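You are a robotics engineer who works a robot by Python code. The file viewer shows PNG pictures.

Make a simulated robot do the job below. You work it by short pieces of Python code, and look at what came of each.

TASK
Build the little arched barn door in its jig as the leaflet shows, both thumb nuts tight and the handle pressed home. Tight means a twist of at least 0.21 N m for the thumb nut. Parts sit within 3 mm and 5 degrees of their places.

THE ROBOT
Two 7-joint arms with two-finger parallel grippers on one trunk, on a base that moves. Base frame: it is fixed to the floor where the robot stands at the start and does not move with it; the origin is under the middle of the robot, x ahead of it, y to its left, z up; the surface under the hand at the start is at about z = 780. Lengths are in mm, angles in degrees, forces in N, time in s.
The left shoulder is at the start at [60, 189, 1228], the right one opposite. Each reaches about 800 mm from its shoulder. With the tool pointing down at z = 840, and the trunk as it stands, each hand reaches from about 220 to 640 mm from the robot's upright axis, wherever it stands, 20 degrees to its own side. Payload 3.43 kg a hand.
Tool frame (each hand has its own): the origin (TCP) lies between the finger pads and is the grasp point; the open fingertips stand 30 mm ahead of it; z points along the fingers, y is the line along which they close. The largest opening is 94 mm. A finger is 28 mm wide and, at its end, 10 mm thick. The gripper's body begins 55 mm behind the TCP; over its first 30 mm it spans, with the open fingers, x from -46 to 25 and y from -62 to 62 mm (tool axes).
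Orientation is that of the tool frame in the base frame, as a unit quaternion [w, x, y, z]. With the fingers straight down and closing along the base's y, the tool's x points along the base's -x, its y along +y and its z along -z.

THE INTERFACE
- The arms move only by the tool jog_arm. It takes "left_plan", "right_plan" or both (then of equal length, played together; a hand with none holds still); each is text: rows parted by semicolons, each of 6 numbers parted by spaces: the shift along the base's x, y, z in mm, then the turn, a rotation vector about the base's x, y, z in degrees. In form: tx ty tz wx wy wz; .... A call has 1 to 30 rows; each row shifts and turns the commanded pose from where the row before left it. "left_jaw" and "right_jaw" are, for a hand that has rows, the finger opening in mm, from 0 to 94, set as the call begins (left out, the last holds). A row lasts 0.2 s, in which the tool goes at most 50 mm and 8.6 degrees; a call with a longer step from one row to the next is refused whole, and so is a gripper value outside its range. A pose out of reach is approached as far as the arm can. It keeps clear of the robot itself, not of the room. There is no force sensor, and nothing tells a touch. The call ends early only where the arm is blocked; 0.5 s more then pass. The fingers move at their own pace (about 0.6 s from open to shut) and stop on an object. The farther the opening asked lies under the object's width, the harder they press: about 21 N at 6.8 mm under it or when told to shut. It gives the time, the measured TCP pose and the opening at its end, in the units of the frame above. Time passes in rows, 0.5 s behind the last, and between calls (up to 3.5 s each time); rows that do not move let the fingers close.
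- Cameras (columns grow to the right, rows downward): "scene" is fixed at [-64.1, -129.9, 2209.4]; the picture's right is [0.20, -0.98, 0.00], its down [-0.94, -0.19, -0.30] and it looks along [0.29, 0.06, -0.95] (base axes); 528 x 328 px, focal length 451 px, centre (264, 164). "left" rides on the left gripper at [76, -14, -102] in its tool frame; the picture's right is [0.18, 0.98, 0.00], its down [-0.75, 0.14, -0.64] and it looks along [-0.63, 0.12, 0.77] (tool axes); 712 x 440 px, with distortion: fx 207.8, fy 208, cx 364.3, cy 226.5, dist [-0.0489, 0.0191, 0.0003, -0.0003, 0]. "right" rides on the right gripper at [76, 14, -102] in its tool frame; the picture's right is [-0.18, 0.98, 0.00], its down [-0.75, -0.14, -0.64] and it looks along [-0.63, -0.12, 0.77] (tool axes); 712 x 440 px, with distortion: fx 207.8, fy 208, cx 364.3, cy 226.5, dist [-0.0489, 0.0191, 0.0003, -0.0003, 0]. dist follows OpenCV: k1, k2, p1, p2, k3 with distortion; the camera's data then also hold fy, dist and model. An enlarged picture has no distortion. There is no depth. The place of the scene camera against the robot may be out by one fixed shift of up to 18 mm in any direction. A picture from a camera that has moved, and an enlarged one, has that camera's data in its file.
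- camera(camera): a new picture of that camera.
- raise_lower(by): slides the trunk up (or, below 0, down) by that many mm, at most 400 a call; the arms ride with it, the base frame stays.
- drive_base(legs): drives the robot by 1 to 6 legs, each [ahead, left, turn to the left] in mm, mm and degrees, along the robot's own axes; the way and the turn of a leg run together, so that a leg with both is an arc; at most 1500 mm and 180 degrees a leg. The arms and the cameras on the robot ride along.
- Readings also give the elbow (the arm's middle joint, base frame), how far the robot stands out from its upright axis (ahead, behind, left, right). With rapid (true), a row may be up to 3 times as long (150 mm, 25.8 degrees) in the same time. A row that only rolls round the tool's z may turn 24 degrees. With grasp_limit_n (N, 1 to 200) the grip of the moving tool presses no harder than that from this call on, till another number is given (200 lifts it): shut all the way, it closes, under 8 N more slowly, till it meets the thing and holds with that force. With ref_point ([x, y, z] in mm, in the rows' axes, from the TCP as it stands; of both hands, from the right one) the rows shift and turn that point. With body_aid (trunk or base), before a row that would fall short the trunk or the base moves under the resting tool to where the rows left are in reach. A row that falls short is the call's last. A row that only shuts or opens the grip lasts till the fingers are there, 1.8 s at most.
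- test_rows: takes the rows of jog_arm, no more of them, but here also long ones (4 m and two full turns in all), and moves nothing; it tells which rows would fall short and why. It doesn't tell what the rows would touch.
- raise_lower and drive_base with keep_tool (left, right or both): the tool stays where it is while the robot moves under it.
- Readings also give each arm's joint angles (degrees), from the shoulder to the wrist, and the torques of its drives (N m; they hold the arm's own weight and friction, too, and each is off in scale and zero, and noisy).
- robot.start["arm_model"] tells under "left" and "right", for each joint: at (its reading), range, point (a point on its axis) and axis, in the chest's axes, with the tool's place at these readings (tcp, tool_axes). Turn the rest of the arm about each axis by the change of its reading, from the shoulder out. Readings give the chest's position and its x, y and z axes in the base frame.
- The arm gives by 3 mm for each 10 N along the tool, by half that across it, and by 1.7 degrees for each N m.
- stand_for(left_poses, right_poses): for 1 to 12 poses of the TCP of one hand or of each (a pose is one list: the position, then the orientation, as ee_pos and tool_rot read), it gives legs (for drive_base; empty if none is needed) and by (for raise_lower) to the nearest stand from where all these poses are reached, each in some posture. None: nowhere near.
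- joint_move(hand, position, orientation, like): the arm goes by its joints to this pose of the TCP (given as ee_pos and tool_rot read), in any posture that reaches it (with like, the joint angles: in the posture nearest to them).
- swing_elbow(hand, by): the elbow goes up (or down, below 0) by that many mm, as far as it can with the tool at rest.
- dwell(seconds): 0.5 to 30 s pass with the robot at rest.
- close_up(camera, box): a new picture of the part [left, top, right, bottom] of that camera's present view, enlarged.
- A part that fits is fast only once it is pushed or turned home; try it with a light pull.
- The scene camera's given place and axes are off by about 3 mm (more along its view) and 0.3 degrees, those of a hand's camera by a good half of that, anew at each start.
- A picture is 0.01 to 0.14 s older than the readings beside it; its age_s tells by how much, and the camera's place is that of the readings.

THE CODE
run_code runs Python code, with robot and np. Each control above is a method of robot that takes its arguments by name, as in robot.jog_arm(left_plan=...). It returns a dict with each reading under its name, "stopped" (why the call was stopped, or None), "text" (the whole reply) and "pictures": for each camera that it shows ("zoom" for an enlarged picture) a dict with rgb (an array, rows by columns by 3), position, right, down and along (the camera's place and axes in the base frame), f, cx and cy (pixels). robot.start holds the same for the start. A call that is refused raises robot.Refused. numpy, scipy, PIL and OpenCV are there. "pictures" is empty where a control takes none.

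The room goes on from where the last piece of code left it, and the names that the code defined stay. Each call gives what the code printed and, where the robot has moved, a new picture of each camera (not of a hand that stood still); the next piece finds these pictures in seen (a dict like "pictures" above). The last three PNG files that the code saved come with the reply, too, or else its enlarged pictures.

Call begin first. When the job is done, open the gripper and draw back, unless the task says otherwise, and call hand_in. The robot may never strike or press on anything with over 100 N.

Request:
begin()

```text
The code runs in /workdir/runs/start0.
clock: 0.0
left_ee_pos: [318.0, 438.2, 1056.1]
left_tool_rot: [-0.001, 0.0, 1.0, 0.0]
left_opening: 93.9
left_joint angles: [44.1, 8.3, 42.6, 92.5, 0.0, 36.6, -44.1]
left_joint torques: [-0.06, -9.31, -8.2, -2.86, 0.01, -0.03, -0.05]
left_elbow: [179.3, 306.3, 1460.5]
right_ee_pos: [336.7, -96.0, 1075.0]
right_tool_rot: [-0.002, 0.0, 1.0, -0.001]
right_opening: 94.2
right_joint angles: [-18.5, 8.6, 22.2, 121.7, 0.0, 27.5, 18.5]
right_joint torques: [-0.28, -9.6, -6.62, -3.36, 0.02, 0.03, -0.01]
right_elbow: [190.3, -146.7, 1502.7]
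trunk travel left (down, up): [-800.0, 190.0]
robot x, y, heading: [-1.3, -1.5, -0.0]
stands out: [388.0, 230.0, 501.0, 271.0]
chest position: [1.7, 1.7, 1227.8]
chest axes: [[1.0, 0.0, -0.001], [0.0, 1.0, -0.0009], [0.001, 0.0009, 1.0]]
at 0 s; pictures: scene, right, left
```

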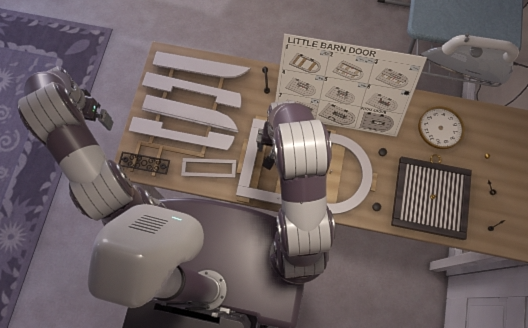

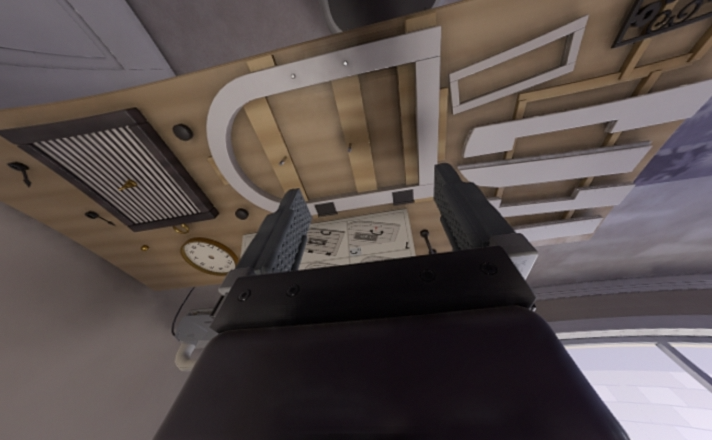

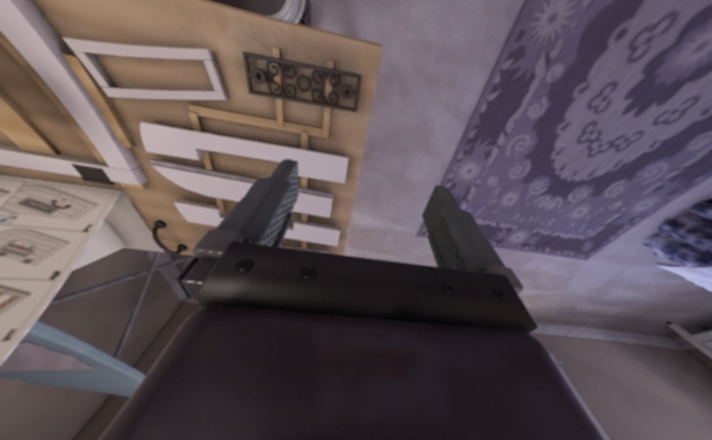

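```python
from PIL import Image
import cv2
print(robot.start.keys())
print(robot.start['arm_model'])
def save(p,name,scale=1):
    im=Image.fromarray(p['rgb'] if isinstance(p,dict) else p)
    if scale!=1: im=im.resize((int(im.width*scale),int(im.height*scale)),Image.LANCZOS)
    im.save(name)
r=robot.close_up(camera='scene',box=[270,25,430,145])
print(r['text'])
p=r['pictures']['zoom'];print({k:(v if k!='rgb' else v.shape) for k,v in p.items()})
save(p,'a.png')
```

```text
dict_keys(['stopped', 'text', 'clock', 'left_ee_pos', 'left_tool_rot', 'left_opening', 'left_joint angles', 'left_joint torques', 'left_elbow', 'right_ee_pos', 'right_tool_rot', 'right_opening', 'right_joint angles', 'right_joint torques', 'right_elbow', 'trunk travel left (down, up)', 'robot x, y, heading', 'stands out', 'chest position', 'chest axes', 'pictures', 'arm_model'])
{'left': {'at': [44.14, 8.33, 42.59, 92.46, -0.01, 36.61, -44.13], 'range': [[-129.0, 129.0], [-18.0, 155.0], [-26.0, 95.0], [2.0, 147.0], [-164.0, 164.0], [-115.0, 55.0], [-172.0, 172.0]], 'point': [[58.9, 187.8, -99.4], [58.8, 187.7, 0.6], [75.2, 203.6, 157.7], [179.2, 304.6, 231.1], [236.3, 359.9, 182.4], [315.2, 436.5, 34.9], [315.2, 436.5, -35.1]], 'axis': [[-0.001, -0.0009, 1.0], [-0.6964, 0.7177, 0.0], [-0.6964, 0.7177, 0.0], [-0.6964, 0.7177, 0.0], [-0.4289, -0.4161, 0.8018], [-0.6962, 0.7178, 0.0001], [-0.0009, -0.0011, 1.0]], 'slides': [False, False, False, False, False, False, False], 'tcp': [315.4, 436.7, -170.1], 'tool_axes': [[-1.0, 0.0, -0.0009], [0.0, 1.0, 0.0011], [0.0009, 0.0011, -1.0]]}, 'right': {'at': [-18.5, 8.59, 22.17, 121.7, 0.0, 27.54, 18.5], 'range': [[-129.0, 129.0], [-18.0, 155.0], [-26.0, 95.0], [2.0, 147.0], [-164.0, 164.0], [-115.0, 55.0], [-172.0, 172.0]], 'point': [[58.9, -189.9, -99.7], [58.8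, -190.0, 0.3], [81.1, -182.6, 157.3], [186.3, -147.5, 276.1], [253.5, -125.0, 215.5], [334.3, -97.9, 52.5], [334.3, -97.8, -17.5]], 'axis': [[0.001, 0.0009, -1.0], [-0.3172, 0.9484, 0.0006], [-0.3172, 0.9484, 0.0006], [-0.3172, 0.9484, 0.0006], [0.4393, 0.1475, -0.8862], [-0.3173, 0.9483, 0.0005], [0.0009, 0.0009, -1.0]], 'slides': [False, False, False, False, False, False, False], 'tcp': [334.4, -97.7, -152.5], 'tool_axes': [[-1.0, 0.0, -0.0009], [0.0, 1.0, 0.0009], [0.0009, 0.0009, -1.0]]}}
2.73 times; it has an f, cx and cy of its own
{'position': array([ -64.1, -129.9, 2209.4]), 'right': array([ 0.2007, -0.9797,  0.    ]), 'down': array([-0.9356, -0.1917, -0.2965]), 'along': array([ 0.2905,  0.0595, -0.955 ]), 'f': 1231.6, 'cx': 28.9, 'cy': 379.9, 'age_s': 0.104, 'rgb': (328, 528, 3)}
at 0 s; pictures: a.png
```

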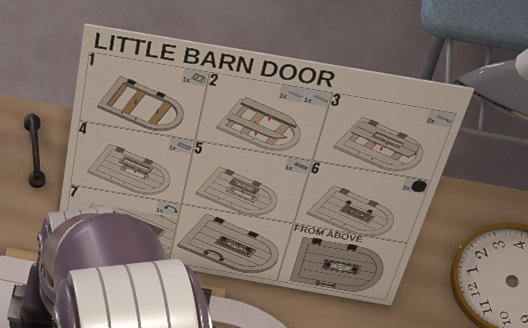

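```python
def zoom(cam,box):
    r=robot.close_up(camera=cam,box=box); return r['pictures']['zoom']
def tile(ims,n):
    rows=[np.hstack(ims[i:i+n]) for i in range(0,len(ims),n)]
    return np.vstack(rows)
ims=[zoom('scene',b)['rgb'] for b in ([285,44,357,89],[325,47,397,92],[360,53,432,98],[280,68,352,113])]
save(tile(ims,2),'a.png',1.5)
ims=[zoom('scene',b)['rgb'] for b in ([315,72,387,117],[350,75,422,120],[310,92,382,137],[345,95,417,140])]
save(tile(ims,2),'b.png',1.5)
```

```text
at 0 s; pictures: a.png, b.png
```

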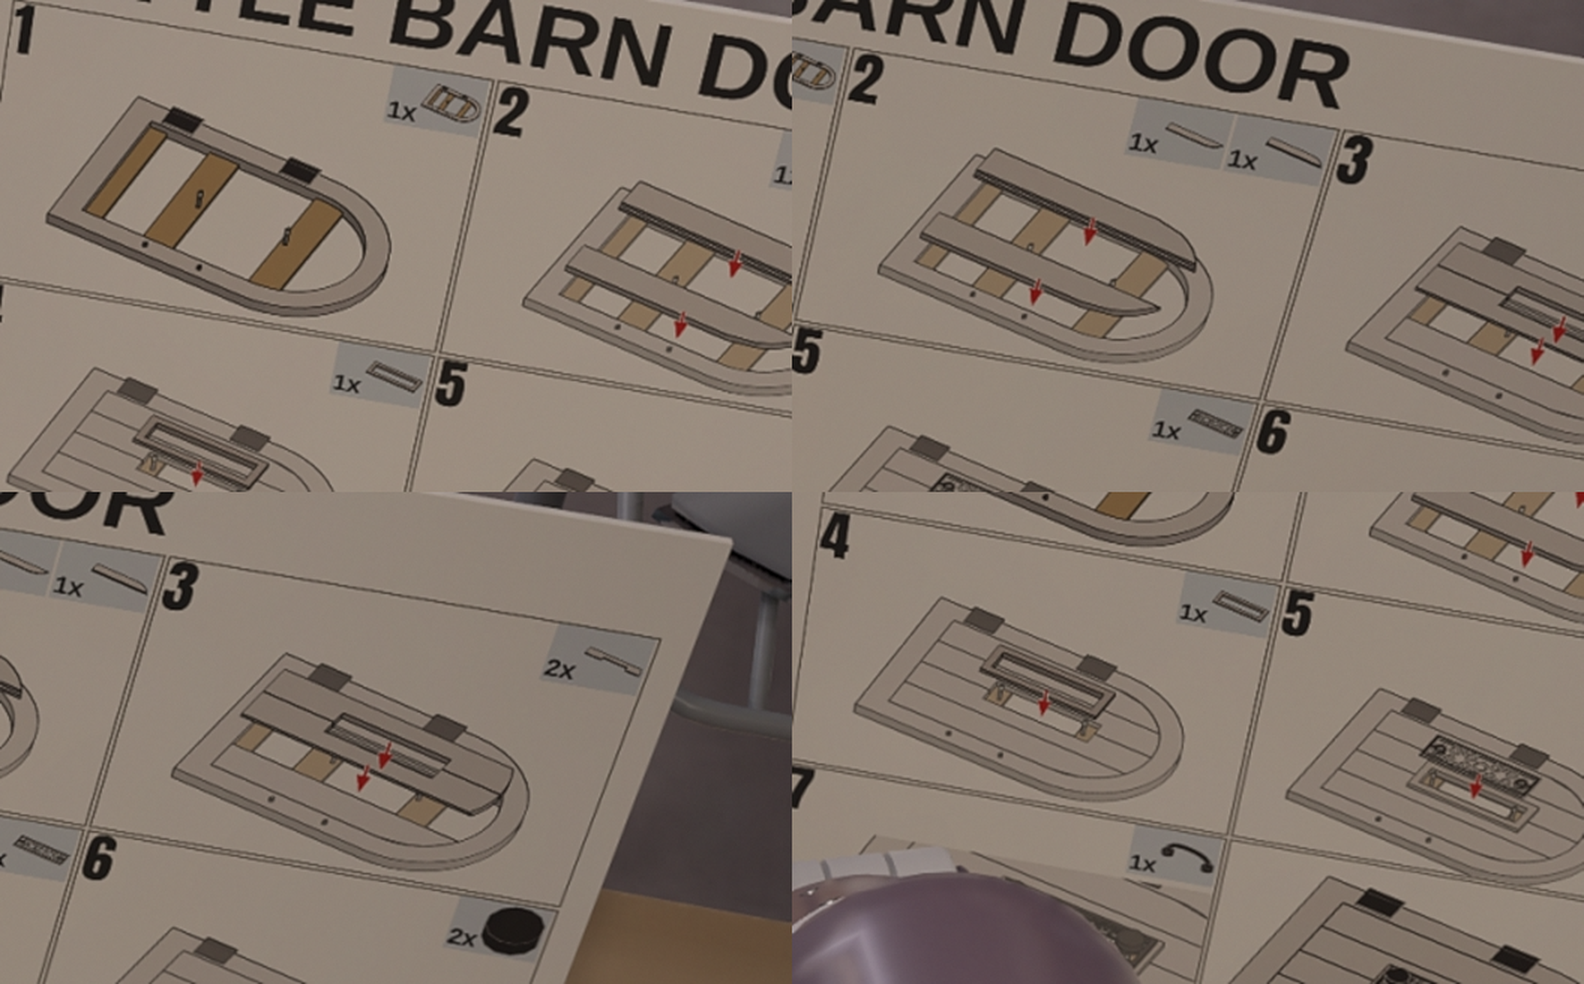

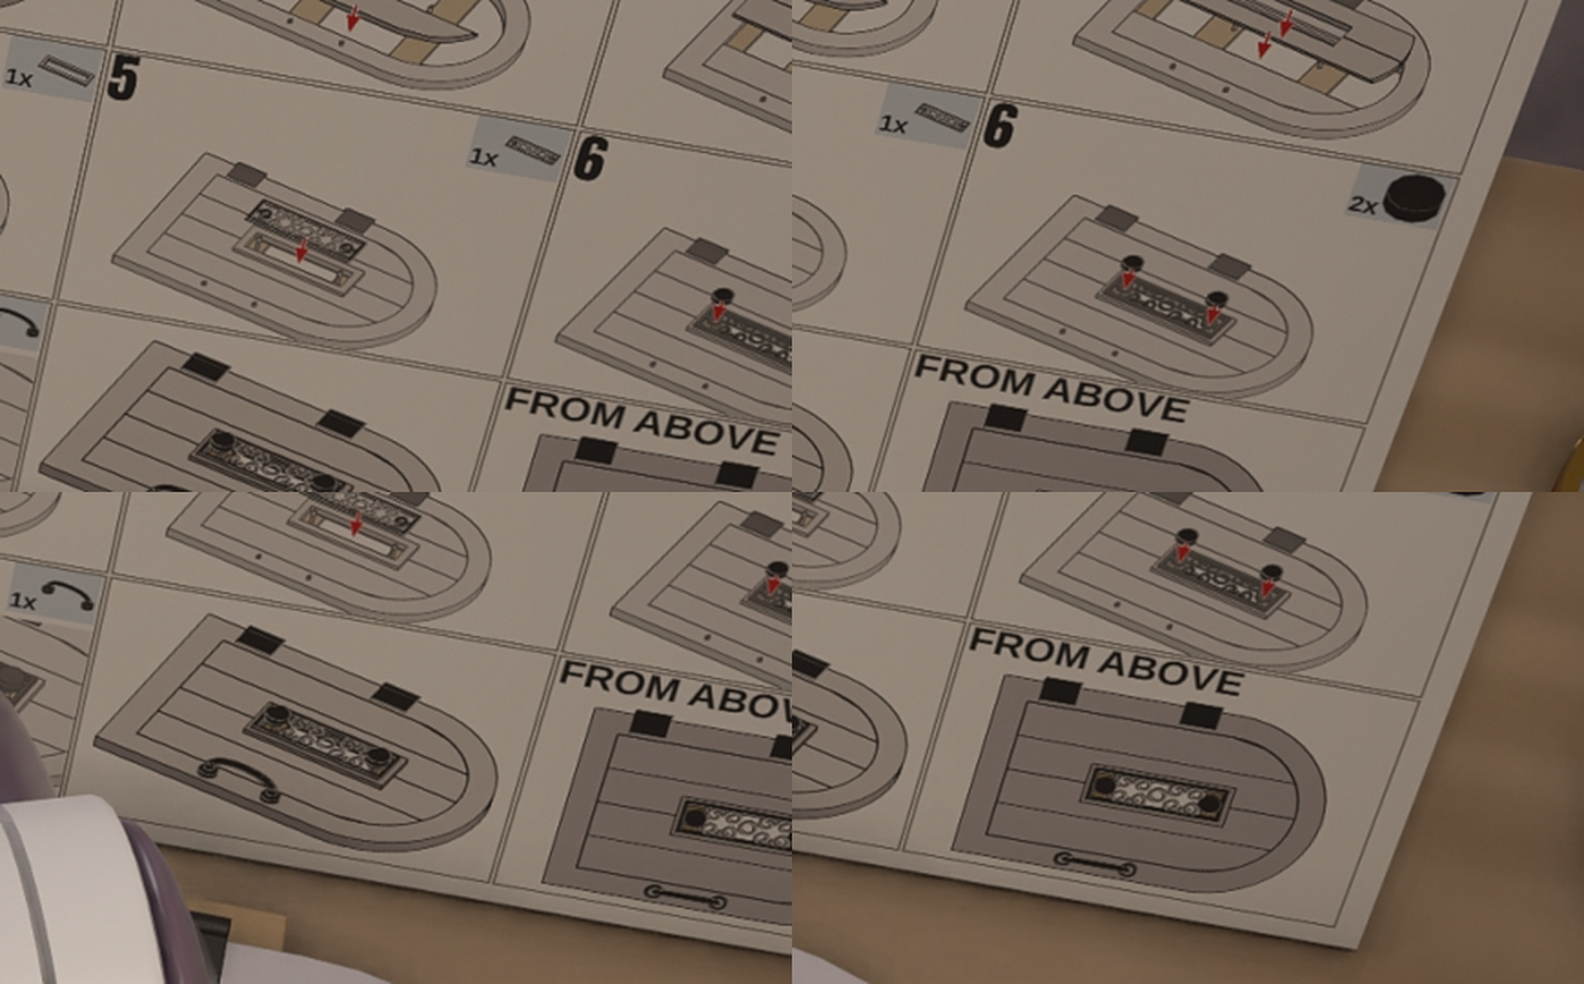

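```python
p=zoom('scene',[110,35,290,190]);save(p,'a.png',2)
p=zoom('scene',[115,135,245,190]);save(p,'b.png',2)
p=zoom('scene',[330,110,528,250]);save(p,'c.png',2)
```

```text
at 0 s; pictures: a.png, b.png, c.png
```

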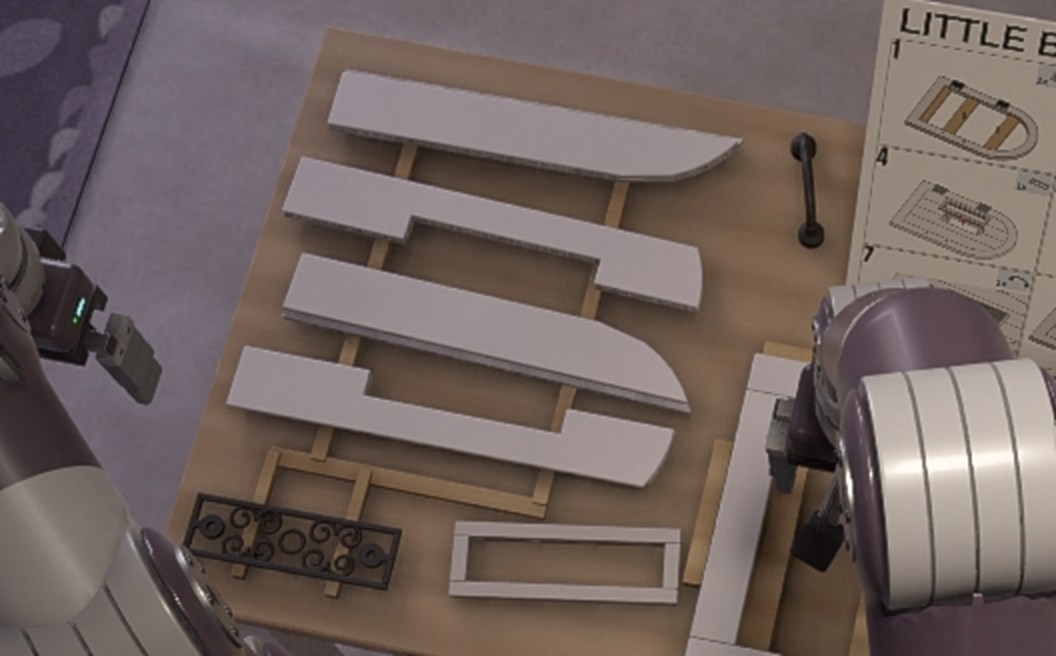

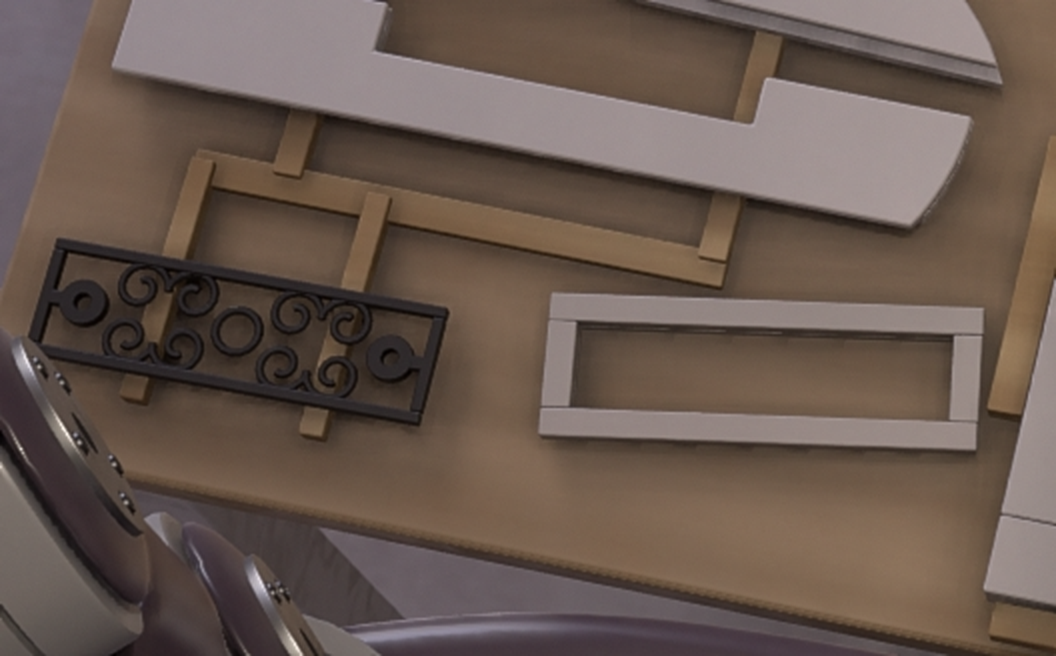

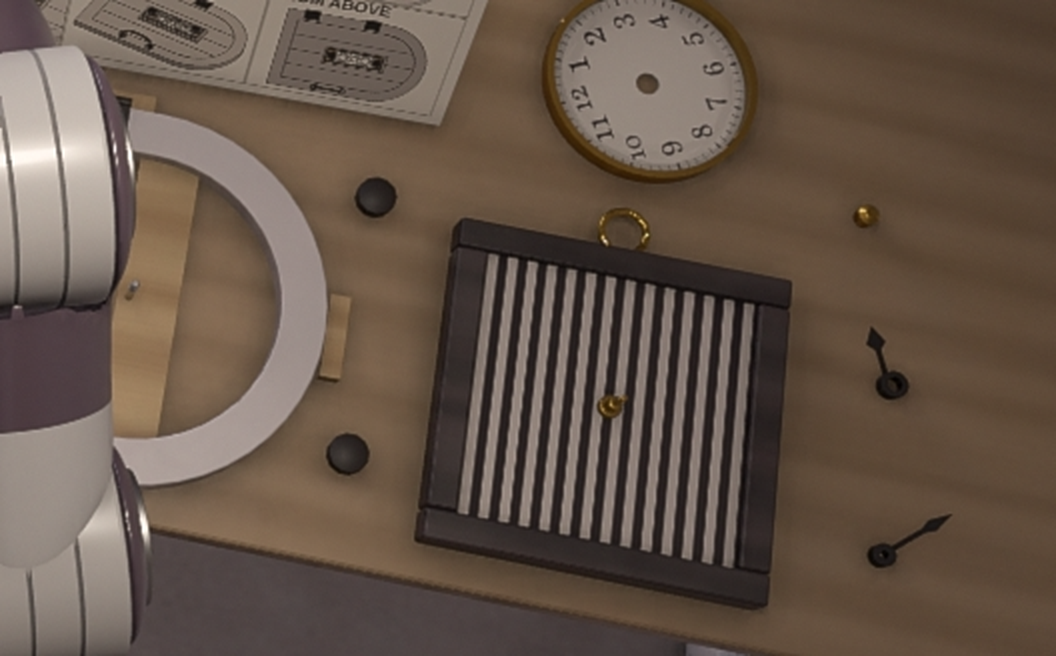

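```python
from scipy.spatial.transform import Rotation as Rot
np.set_printoptions(precision=2,suppress=True,linewidth=160)
def Rq(q): return Rot.from_quat([q[1],q[2],q[3],q[0]])
def qR(R):
    x,y,z,w=R.as_quat(); return [float(w),float(x),float(y),float(z)]
last=dict(robot.start)
def upd(r):
    global last
    for k,v in r.items():
        if k!='pictures': last[k]=v
    if r.get('stopped'): print('STOPPED:',r['stopped'])
    return r
def pos(h): return np.array(last[h+'_ee_pos'],float)
def rot(h): return Rq(last[h+'_tool_rot'])
R0=Rq([0,0,1,0])
def Rd(yaw=0,pitch=0,roll=0):
    # tool down, turned about base z by yaw; pitch about tool's closing axis (base y before yaw), roll about base x before yaw
    return Rot.from_euler('z',yaw,degrees=True)*Rot.from_euler('y',pitch,degrees=True)*Rot.from_euler('x',roll,degrees=True)*R0
def ypr(R): return (R*R0.inv()).as_euler('ZYX',degrees=True)
def st(h=None):
    for a in ([h] if h else ['left','right']):
        print(a,'pos',pos(a),'ypr',ypr(rot(a)),'open',last[a+'_opening'],'q',last[a+'_joint angles'],'tq',last[a+'_joint torques'])
def rows(dp,dR,step=40,astep=7,nmin=1):
    rv=dR.as_rotvec(degrees=True)
    n=max(nmin,int(np.ceil(np.linalg.norm(dp)/step)),int(np.ceil(np.linalg.norm(rv)/astep)))
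    return [np.r_[np.array(dp)/n,rv/n]]*n
def txt(rs): return '; '.join(' '.join('%.3f'%v for v in r) for r in rs)
def jog(h,rs,jaw=None,**kw):
    r=None
    for i in range(0,len(rs),30):
        a={h+'_plan':txt(rs[i:i+30])}
        if jaw is not None: a[h+'_jaw']=jaw
        r=upd(robot.jog_arm(**a,**kw))
        if r['stopped']: break
    return r
def goto(h,p=None,R=None,jaw=None,step=40,astep=7,**kw):
    p=pos(h) if p is None else np.array(p,float)
    dR=Rot.identity() if R is None else R*rot(h).inv()
    return jog(h,rows(p-pos(h),dR,step,astep),jaw,**kw)
def mv(h,d,w=(0,0,0),jaw=None,step=40,astep=7,**kw):
    return jog(h,rows(np.array(d,float),Rot.from_rotvec(w,degrees=True),step,astep),jaw,**kw)
def ray(p,u,v):
    if 'dist' in p and p.get('dist') is not None:
        K=np.array([[p['f'],0,p['cx']],[0,p.get('fy',p['f']),p['cy']],[0,0,1]])
        x,y=cv2.undistortPointsIter(np.array([[[u,v]]],float),K,np.array(p['dist'],float),None,None,(3,100,1e-9))[0,0]
    else: x,y=(u-p['cx'])/p['f'],(v-p['cy'])/p['f']
    d=p['along']+x*p['right']+y*p['down']; return d/np.linalg.norm(d)
def onz(p,u,v,z):
    d=ray(p,u,v); return p['position']+d*(z-p['position'][2])/d[2]
def proj(p,X):
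    X=np.atleast_2d(np.array(X,float))-p['position']
    c=np.c_[X@p['right'],X@p['down'],X@p['along']]
    x,y=c[:,0]/c[:,2],c[:,1]/c[:,2]
    if 'dist' in p and p.get('dist') is not None:
        k1,k2,p1,p2,k3=p['dist'];r2=x*x+y*y;s=1+k1*r2+k2*r2*r2+k3*r2**3
        x,y=x*s+2*p1*x*y+p2*(r2+2*x*x),y*s+p1*(r2+2*y*y)+2*p2*x*y
    return np.c_[p['f']*x+p['cx'],p.get('fy',p['f'])*y+p['cy']]
def tri(obs):
    A=np.zeros((3,3));b=np.zeros(3)
    for p,u,v in obs:
        d=ray(p,u,v);M=np.eye(3)-np.outer(d,d);A+=M;b+=M@p['position']
    X=np.linalg.solve(A,b)
    return X,[float(np.round(np.linalg.norm(np.cross(X-p['position'],ray(p,u,v))),2)) for p,u,v in obs]
print({k:(v if k!='rgb' else v.shape) for k,v in robot.start['pictures']['right'].items()})
r=goto('right',[250,-500,1075]);print(r['text'])
p=zoom('scene',[225,105,400,225]);save(p,'a.png',2);S1=p
p=zoom('scene',[270,88,342,133]);save(p,'b.png',2)
```

```text
{'position': array([ 260.9,  -82.1, 1176.8]), 'right': array([ 0.19,  0.98, -0.  ]), 'down': array([ 0.75, -0.14,  0.64]), 'along': array([ 0.63, -0.12, -0.77]), 'f': 207.8, 'cx': 364.3, 'cy': 226.5, 'fy': 208.0, 'dist': array([-0.05,  0.02,  0.  , -0.  ,  0.  ]), 'model': 'radial', 'age_s': 0.048, 'rgb': (440, 712, 3)}
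clock: 3.1
left_ee_pos: [316.7, 438.1, 1056.7]
left_tool_rot: [-0.001, 0.0, 1.0, 0.0]
left_opening: 93.9
left_joint angles: [44.1, 8.4, 42.5, 92.4, 0.0, 36.7, -44.1]
left_joint torques: [-0.2, -9.35, -8.43, -3.03, 0.0, -0.05, -0.04]
left_elbow: [179.3, 306.3, 1460.5]
right_ee_pos: [248.7, -500.9, 1073.6]
right_tool_rot: [-0.002, 0.0, 1.0, 0.0]
right_opening: 94.2
right_joint angles: [58.9, 19.6, 19.1, 106.0, -0.1, 35.3, -58.8]
right_joint torques: [-0.01, -12.78, -7.84, -3.65, -0.04, 0.09, 0.0]
right_elbow: [153.8, -342.2, 1478.1]
right joints allow a turn about the tool's z of: [230.0, -110.0]
trunk travel left (down, up): [-800.0, 190.0]
robot x, y, heading: [-1.3, -1.5, -0.0]
stands out: [372.0, 230.0, 499.0, 563.0]
chest position: [0.8, 0.1, 1227.3]
chest axes: [[1.0, -0.0001, -0.0008], [0.0001, 1.0, 0.0004], [0.0008, -0.0004, 1.0]]
at 3 s; pictures: scene, right, a.png, b.png
```

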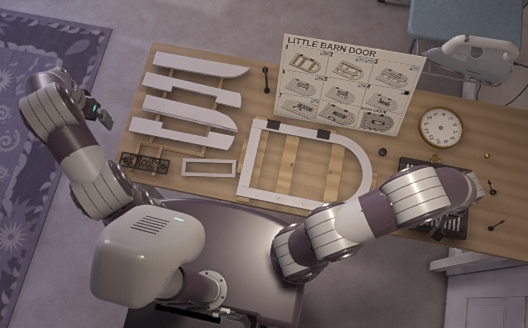

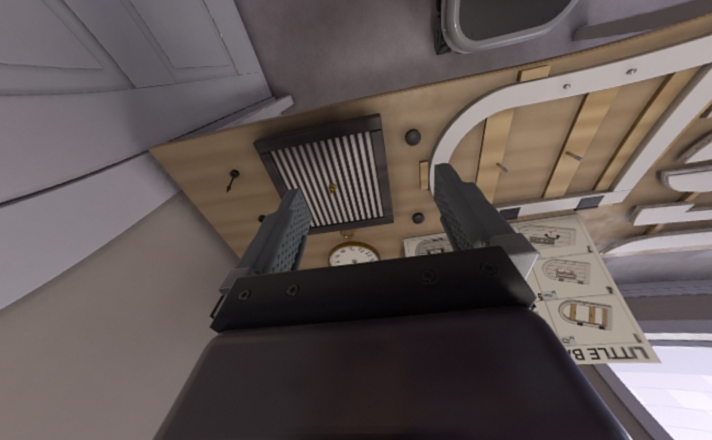

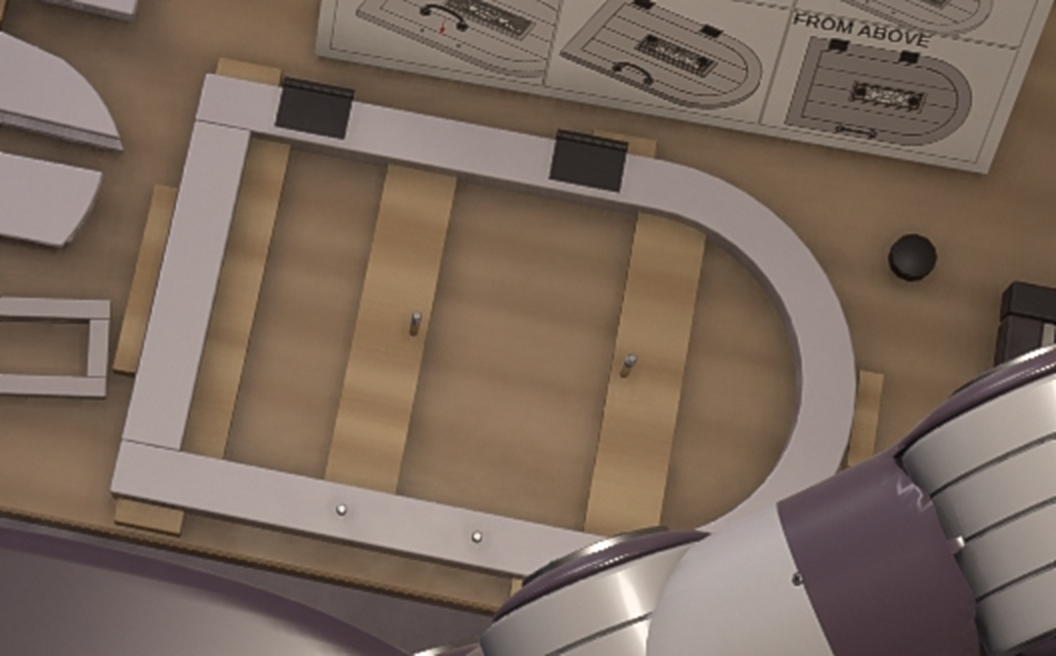

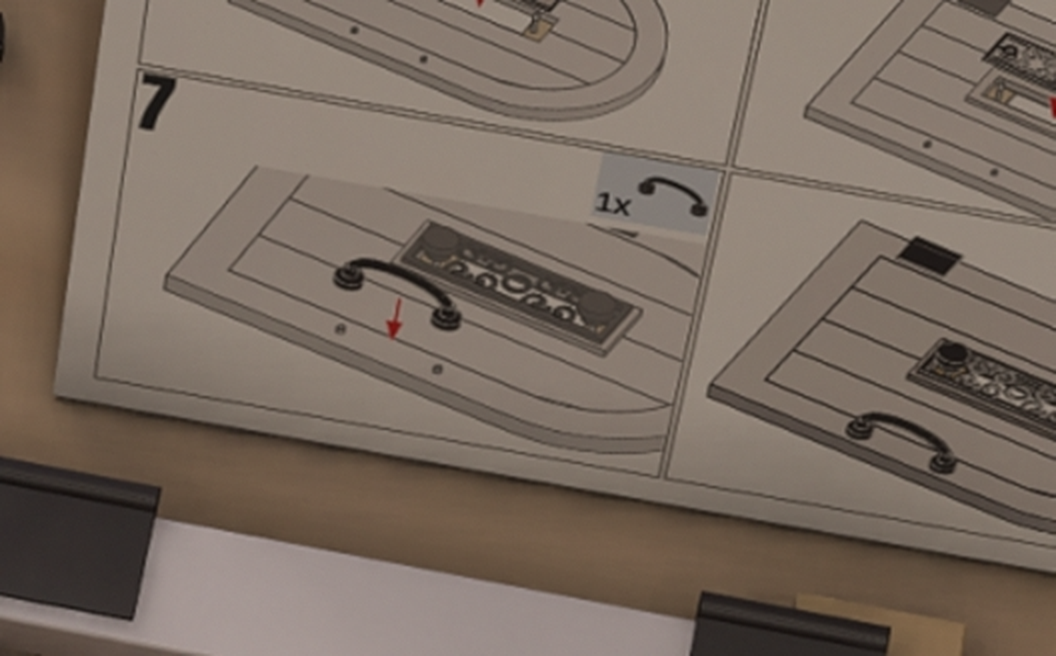

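```python
def ortho(p,z,x0,x1,y0,y1,s=2,grid=50,name=None):
    # image: up=+x, left=+y
    xs=np.arange(x1,x0,-1/s);ys=np.arange(y1,y0,-1/s)
    Y,X=np.meshgrid(ys,xs)
    P=np.c_[X.ravel(),Y.ravel(),np.full(X.size,z)]
    uv=proj(p,P).astype(np.float32)
    bad=((P-p['position'])@p['along'])<1
    uv[bad]=-10
    im=cv2.remap(p['rgb'],uv[:,0].reshape(X.shape),uv[:,1].reshape(X.shape),cv2.INTER_CUBIC)
    im=np.ascontiguousarray(im)
    if grid:
        ov=im.copy()
        for x in np.arange(np.ceil(x0/grid)*grid,x1,grid):
            r=int(round((x1-x)*s));cv2.line(ov,(0,r),(im.shape[1],r),(0,255,255),1)
        for y in np.arange(np.ceil(y0/grid)*grid,y1,grid):
            c=int(round((y1-y)*s));cv2.line(ov,(c,0),(c,im.shape[0]),(0,255,255),1)
        im=cv2.addWeighted(im,.75,ov,.25,0)
        for x in np.arange(np.ceil(x0/grid)*grid,x1,grid):
            r=int(round((x1-x)*s));cv2.putText(im,'%d'%x,(2,r-2),0,.4,(255,255,0),1)
        for y in np.arange(np.ceil(y0/grid)*grid,y1,grid):
            c=int(round((y1-y)*s));cv2.putText(im,'%d'%y,(c+2,12),0,.4,(255,255,0),1)
    if name: save(im,name)
    return im
S2=zoom('scene',[110,35,290,190])
ortho(S2,800,200,700,-50,450,2,50,'a.png')
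ortho(S1,800,200,560,-450,100,2.4,50,'b.png');
```

```text
at 3 s; pictures: a.png, b.png
```

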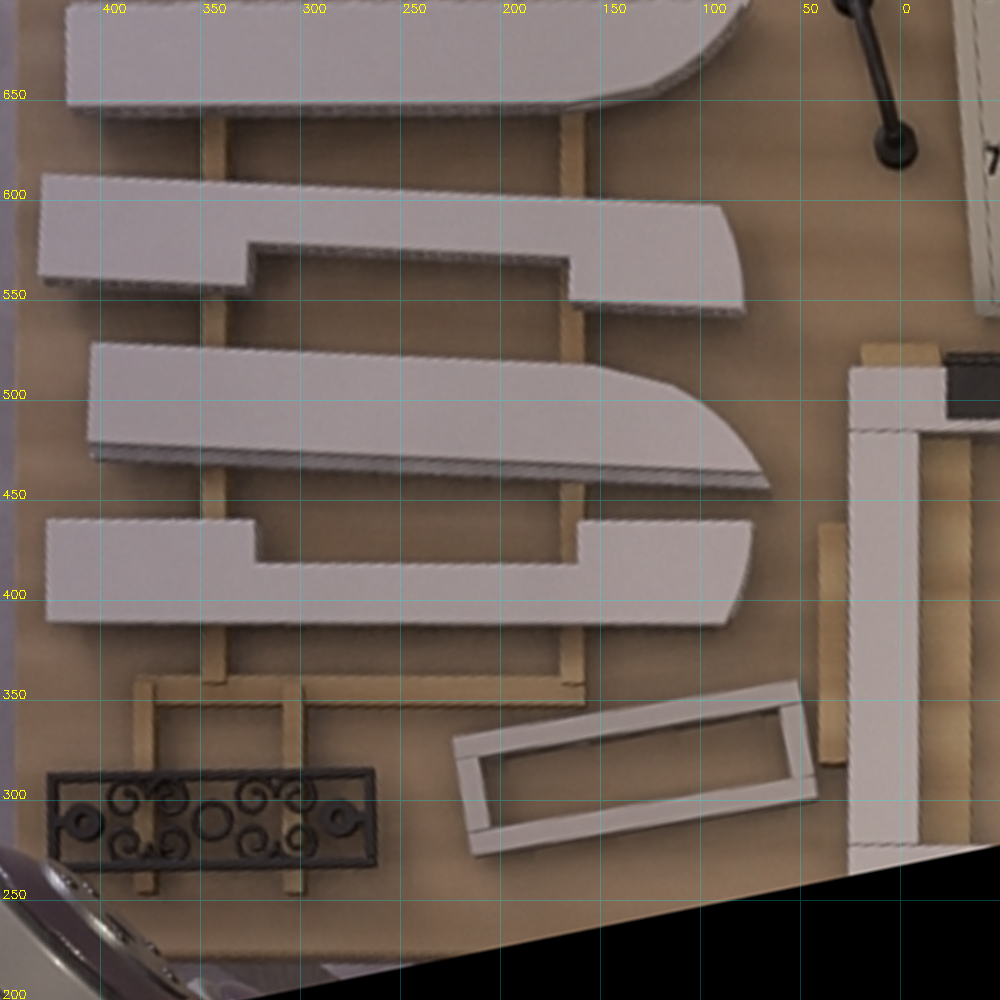

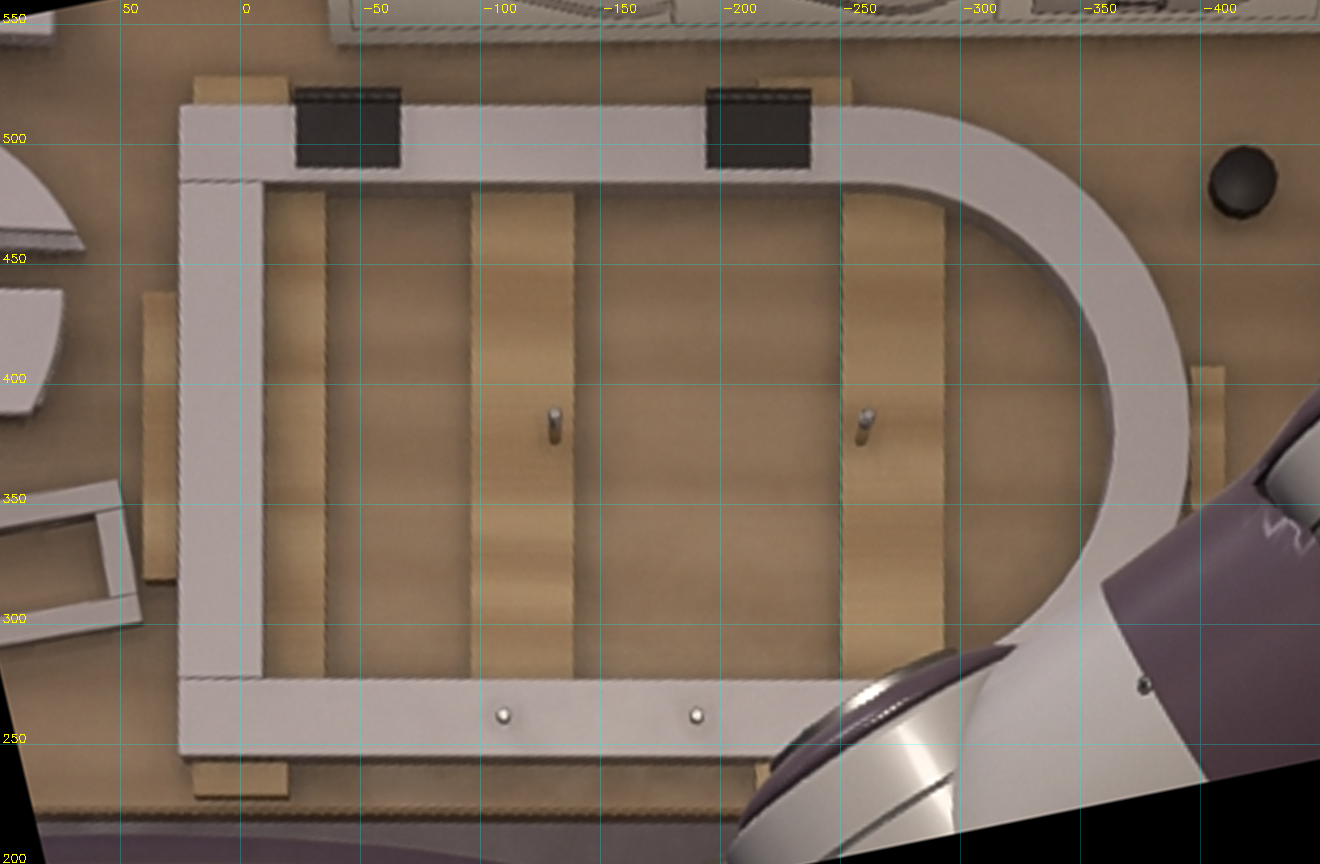

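```python
q0=[0,0,1,0]
print(robot.stand_for(left_poses=[[670,250,825]+q0,[410,250,825]+q0,[300,-190,825]+q0,[460,-190,825]+q0,[290,345,825]+q0,[660,15,830]+q0])['text'])
r=goto('left',[420,260,960]);st('left')
L1=robot.camera(camera='left')['pictures']['left']
save(L1,'a.png',2)
```

```text
legs: [[75.0, 0.0, 0.0], [0.0, 0.0, -30.0]]
by: -100.0
left pos [417.7 261.1 961.3] ypr [0.   0.11 0.  ] open 93.9 q [11.5, 21.9, 47.6, 85.9, 0.1, 24.7, -11.5] tq [0.07, -11.19, -8.15, -2.15, 0.02, -0.06, -0.08]
at 5 s; pictures: scene, left, a.png
```

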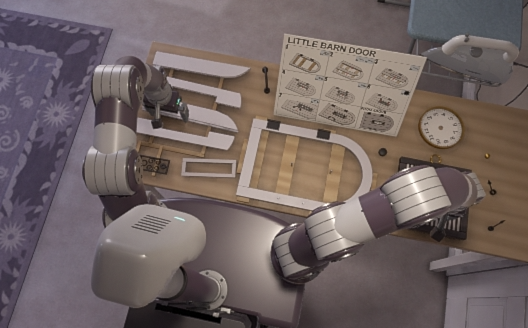

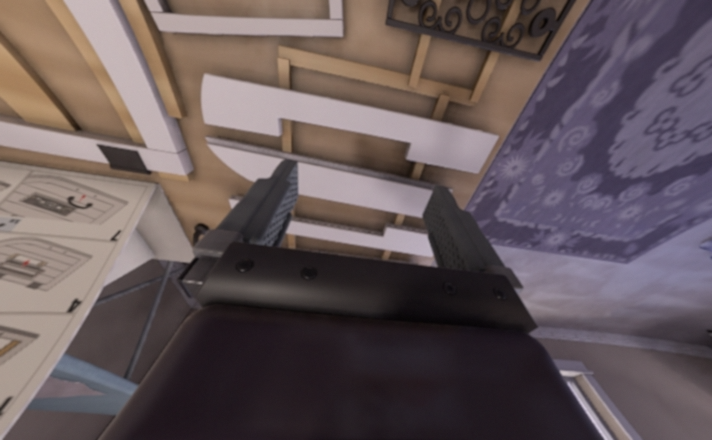

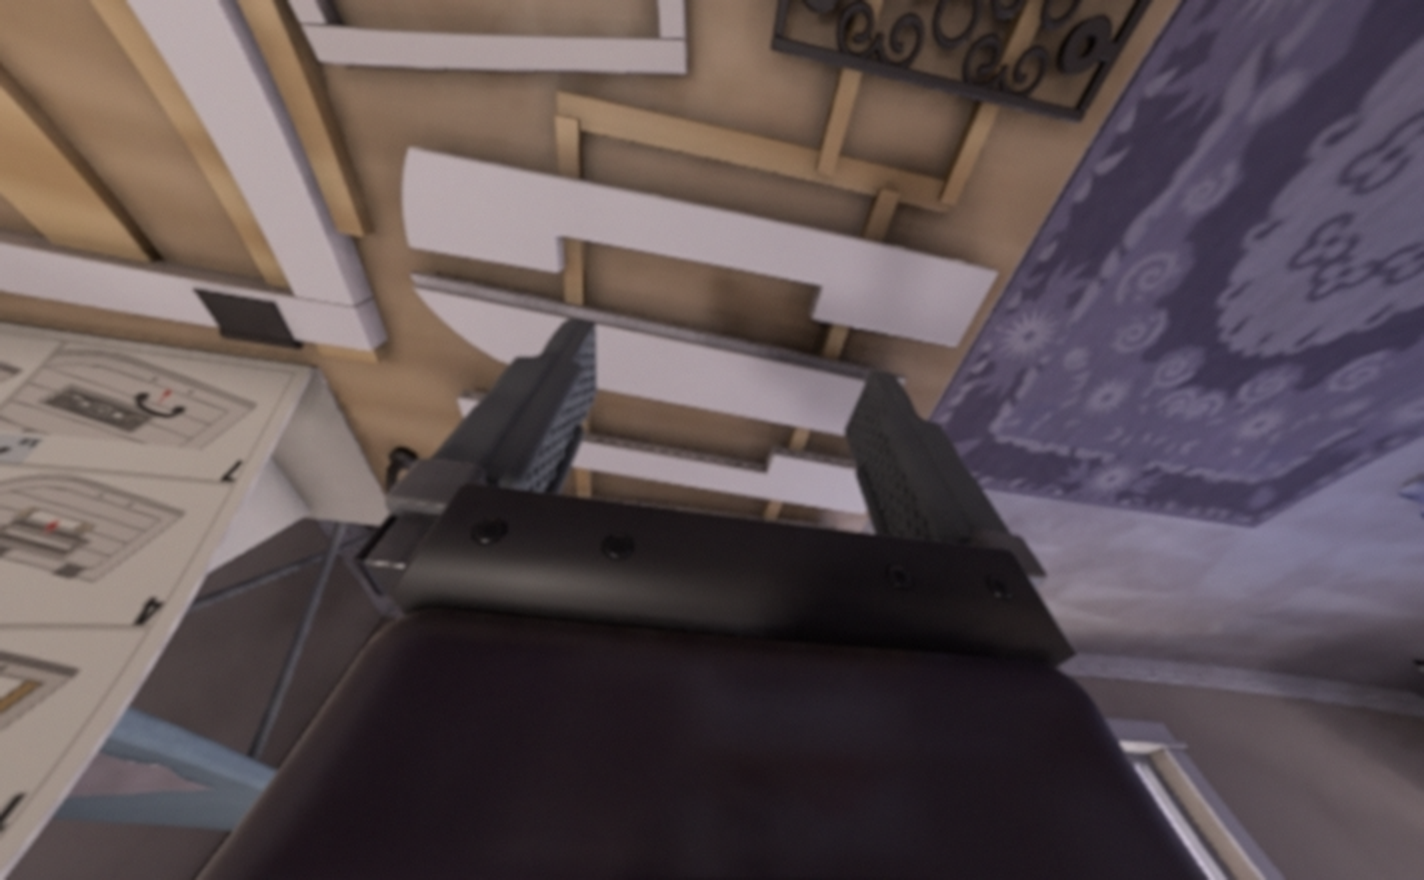

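```python
r=goto('left',[450,480,930],Rd(-90));
r=goto('left',[450,490,860],Rd(-90,-25));st('left')
L2=robot.camera(camera='left')['pictures']['left']
print(L2['position'],L2['along'])
print(proj(L2,[[390,425,800],[440,425,800],[480,405,800],[530,405,800],[610,430,800]]))
```

```text
left pos [451.5 484.4 881. ] ypr [-89.9  -17.15  -0.1 ] open 93.9 q [42.4, 79.2, 1.2, 56.7, 15.3, 55.7, -142.4] tq [0.28, -16.71, -9.04, -2.97, 0.26, 0.14, -0.1]
[437.  587.6 957.4] [ 0.12 -0.83 -0.55]
[[300.72 177.01]
 [348.17 184.81]
 [380.16 202.44]
 [420.65 209.06]
 [493.95 206.9 ]]
at 10 s; pictures: scene, left
```

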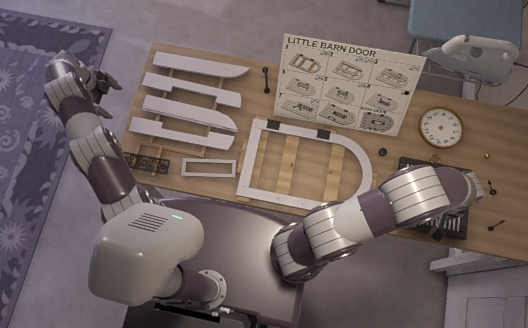

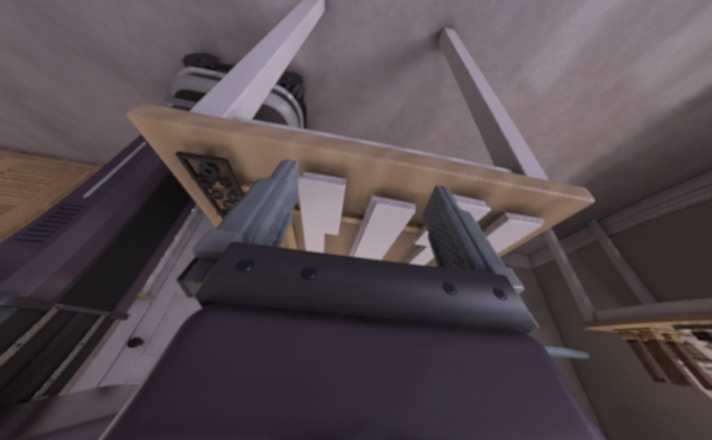

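```python
print(r['text'])
Z1=zoom('left',[290,155,430,240]);save(Z1,'a.png',2)
Z2=zoom('left',[430,175,560,255]);save(Z2,'b.png',2)
Z3=zoom('left',[160,135,290,215]);save(Z3,'c.png',2)
print({k:(v if k!='rgb' else v.shape) for k,v in Z1.items()})
```

```text
clock: 10.1
left_ee_pos: [451.5, 484.4, 881.0]
left_tool_rot: [0.105, 0.699, 0.7, -0.106]
left_opening: 93.9
left_joint angles: [42.4, 79.2, 1.2, 56.7, 15.3, 55.7, -142.4]
left_joint torques: [0.28, -16.71, -9.04, -2.97, 0.26, 0.14, -0.1]
left_elbow: [294.3, 402.1, 1253.1]
left hand out of reach, approached as far as the arm can: row 3 (row 3: joint 6 at its end (1 is at the shoulder); short by 6.0 mm and 2.0 degrees)
right_ee_pos: [249.2, -501.0, 1074.4]
right_tool_rot: [-0.002, 0.0, 1.0, -0.001]
right_opening: 94.2
right_joint angles: [59.0, 18.7, 21.0, 105.0, -0.1, 35.3, -59.0]
right_joint torques: [-0.15, -11.84, -7.54, -3.8, -0.04, -0.06, 0.0]
right_elbow: [151.8, -342.4, 1481.4]
left joints allow a turn about the tool's z of: [30.0, -310.0]
trunk travel left (down, up): [-800.0, 190.0]
robot x, y, heading: [-1.3, -1.5, -0.0]
stands out: [514.0, 230.0, 618.0, 563.0]
chest position: [2.7, 1.0, 1230.4]
chest axes: [[1.0, 0.0, -0.0014], [0.0, 1.0, -0.0004], [0.0014, 0.0004, 1.0]]
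{'position': array([437. , 587.6, 957.4]), 'right': array([ 0.98,  0.18, -0.06]), 'down': array([ 0.14, -0.53,  0.83]), 'along': array([ 0.12, -0.83, -0.55]), 'f': 1046.0, 'cx': 377.9, 'cy': 368.7, 'age_s': 0.041, 'rgb': (443, 712, 3)}
at 10 s; pictures: a.png, b.png, c.png
```

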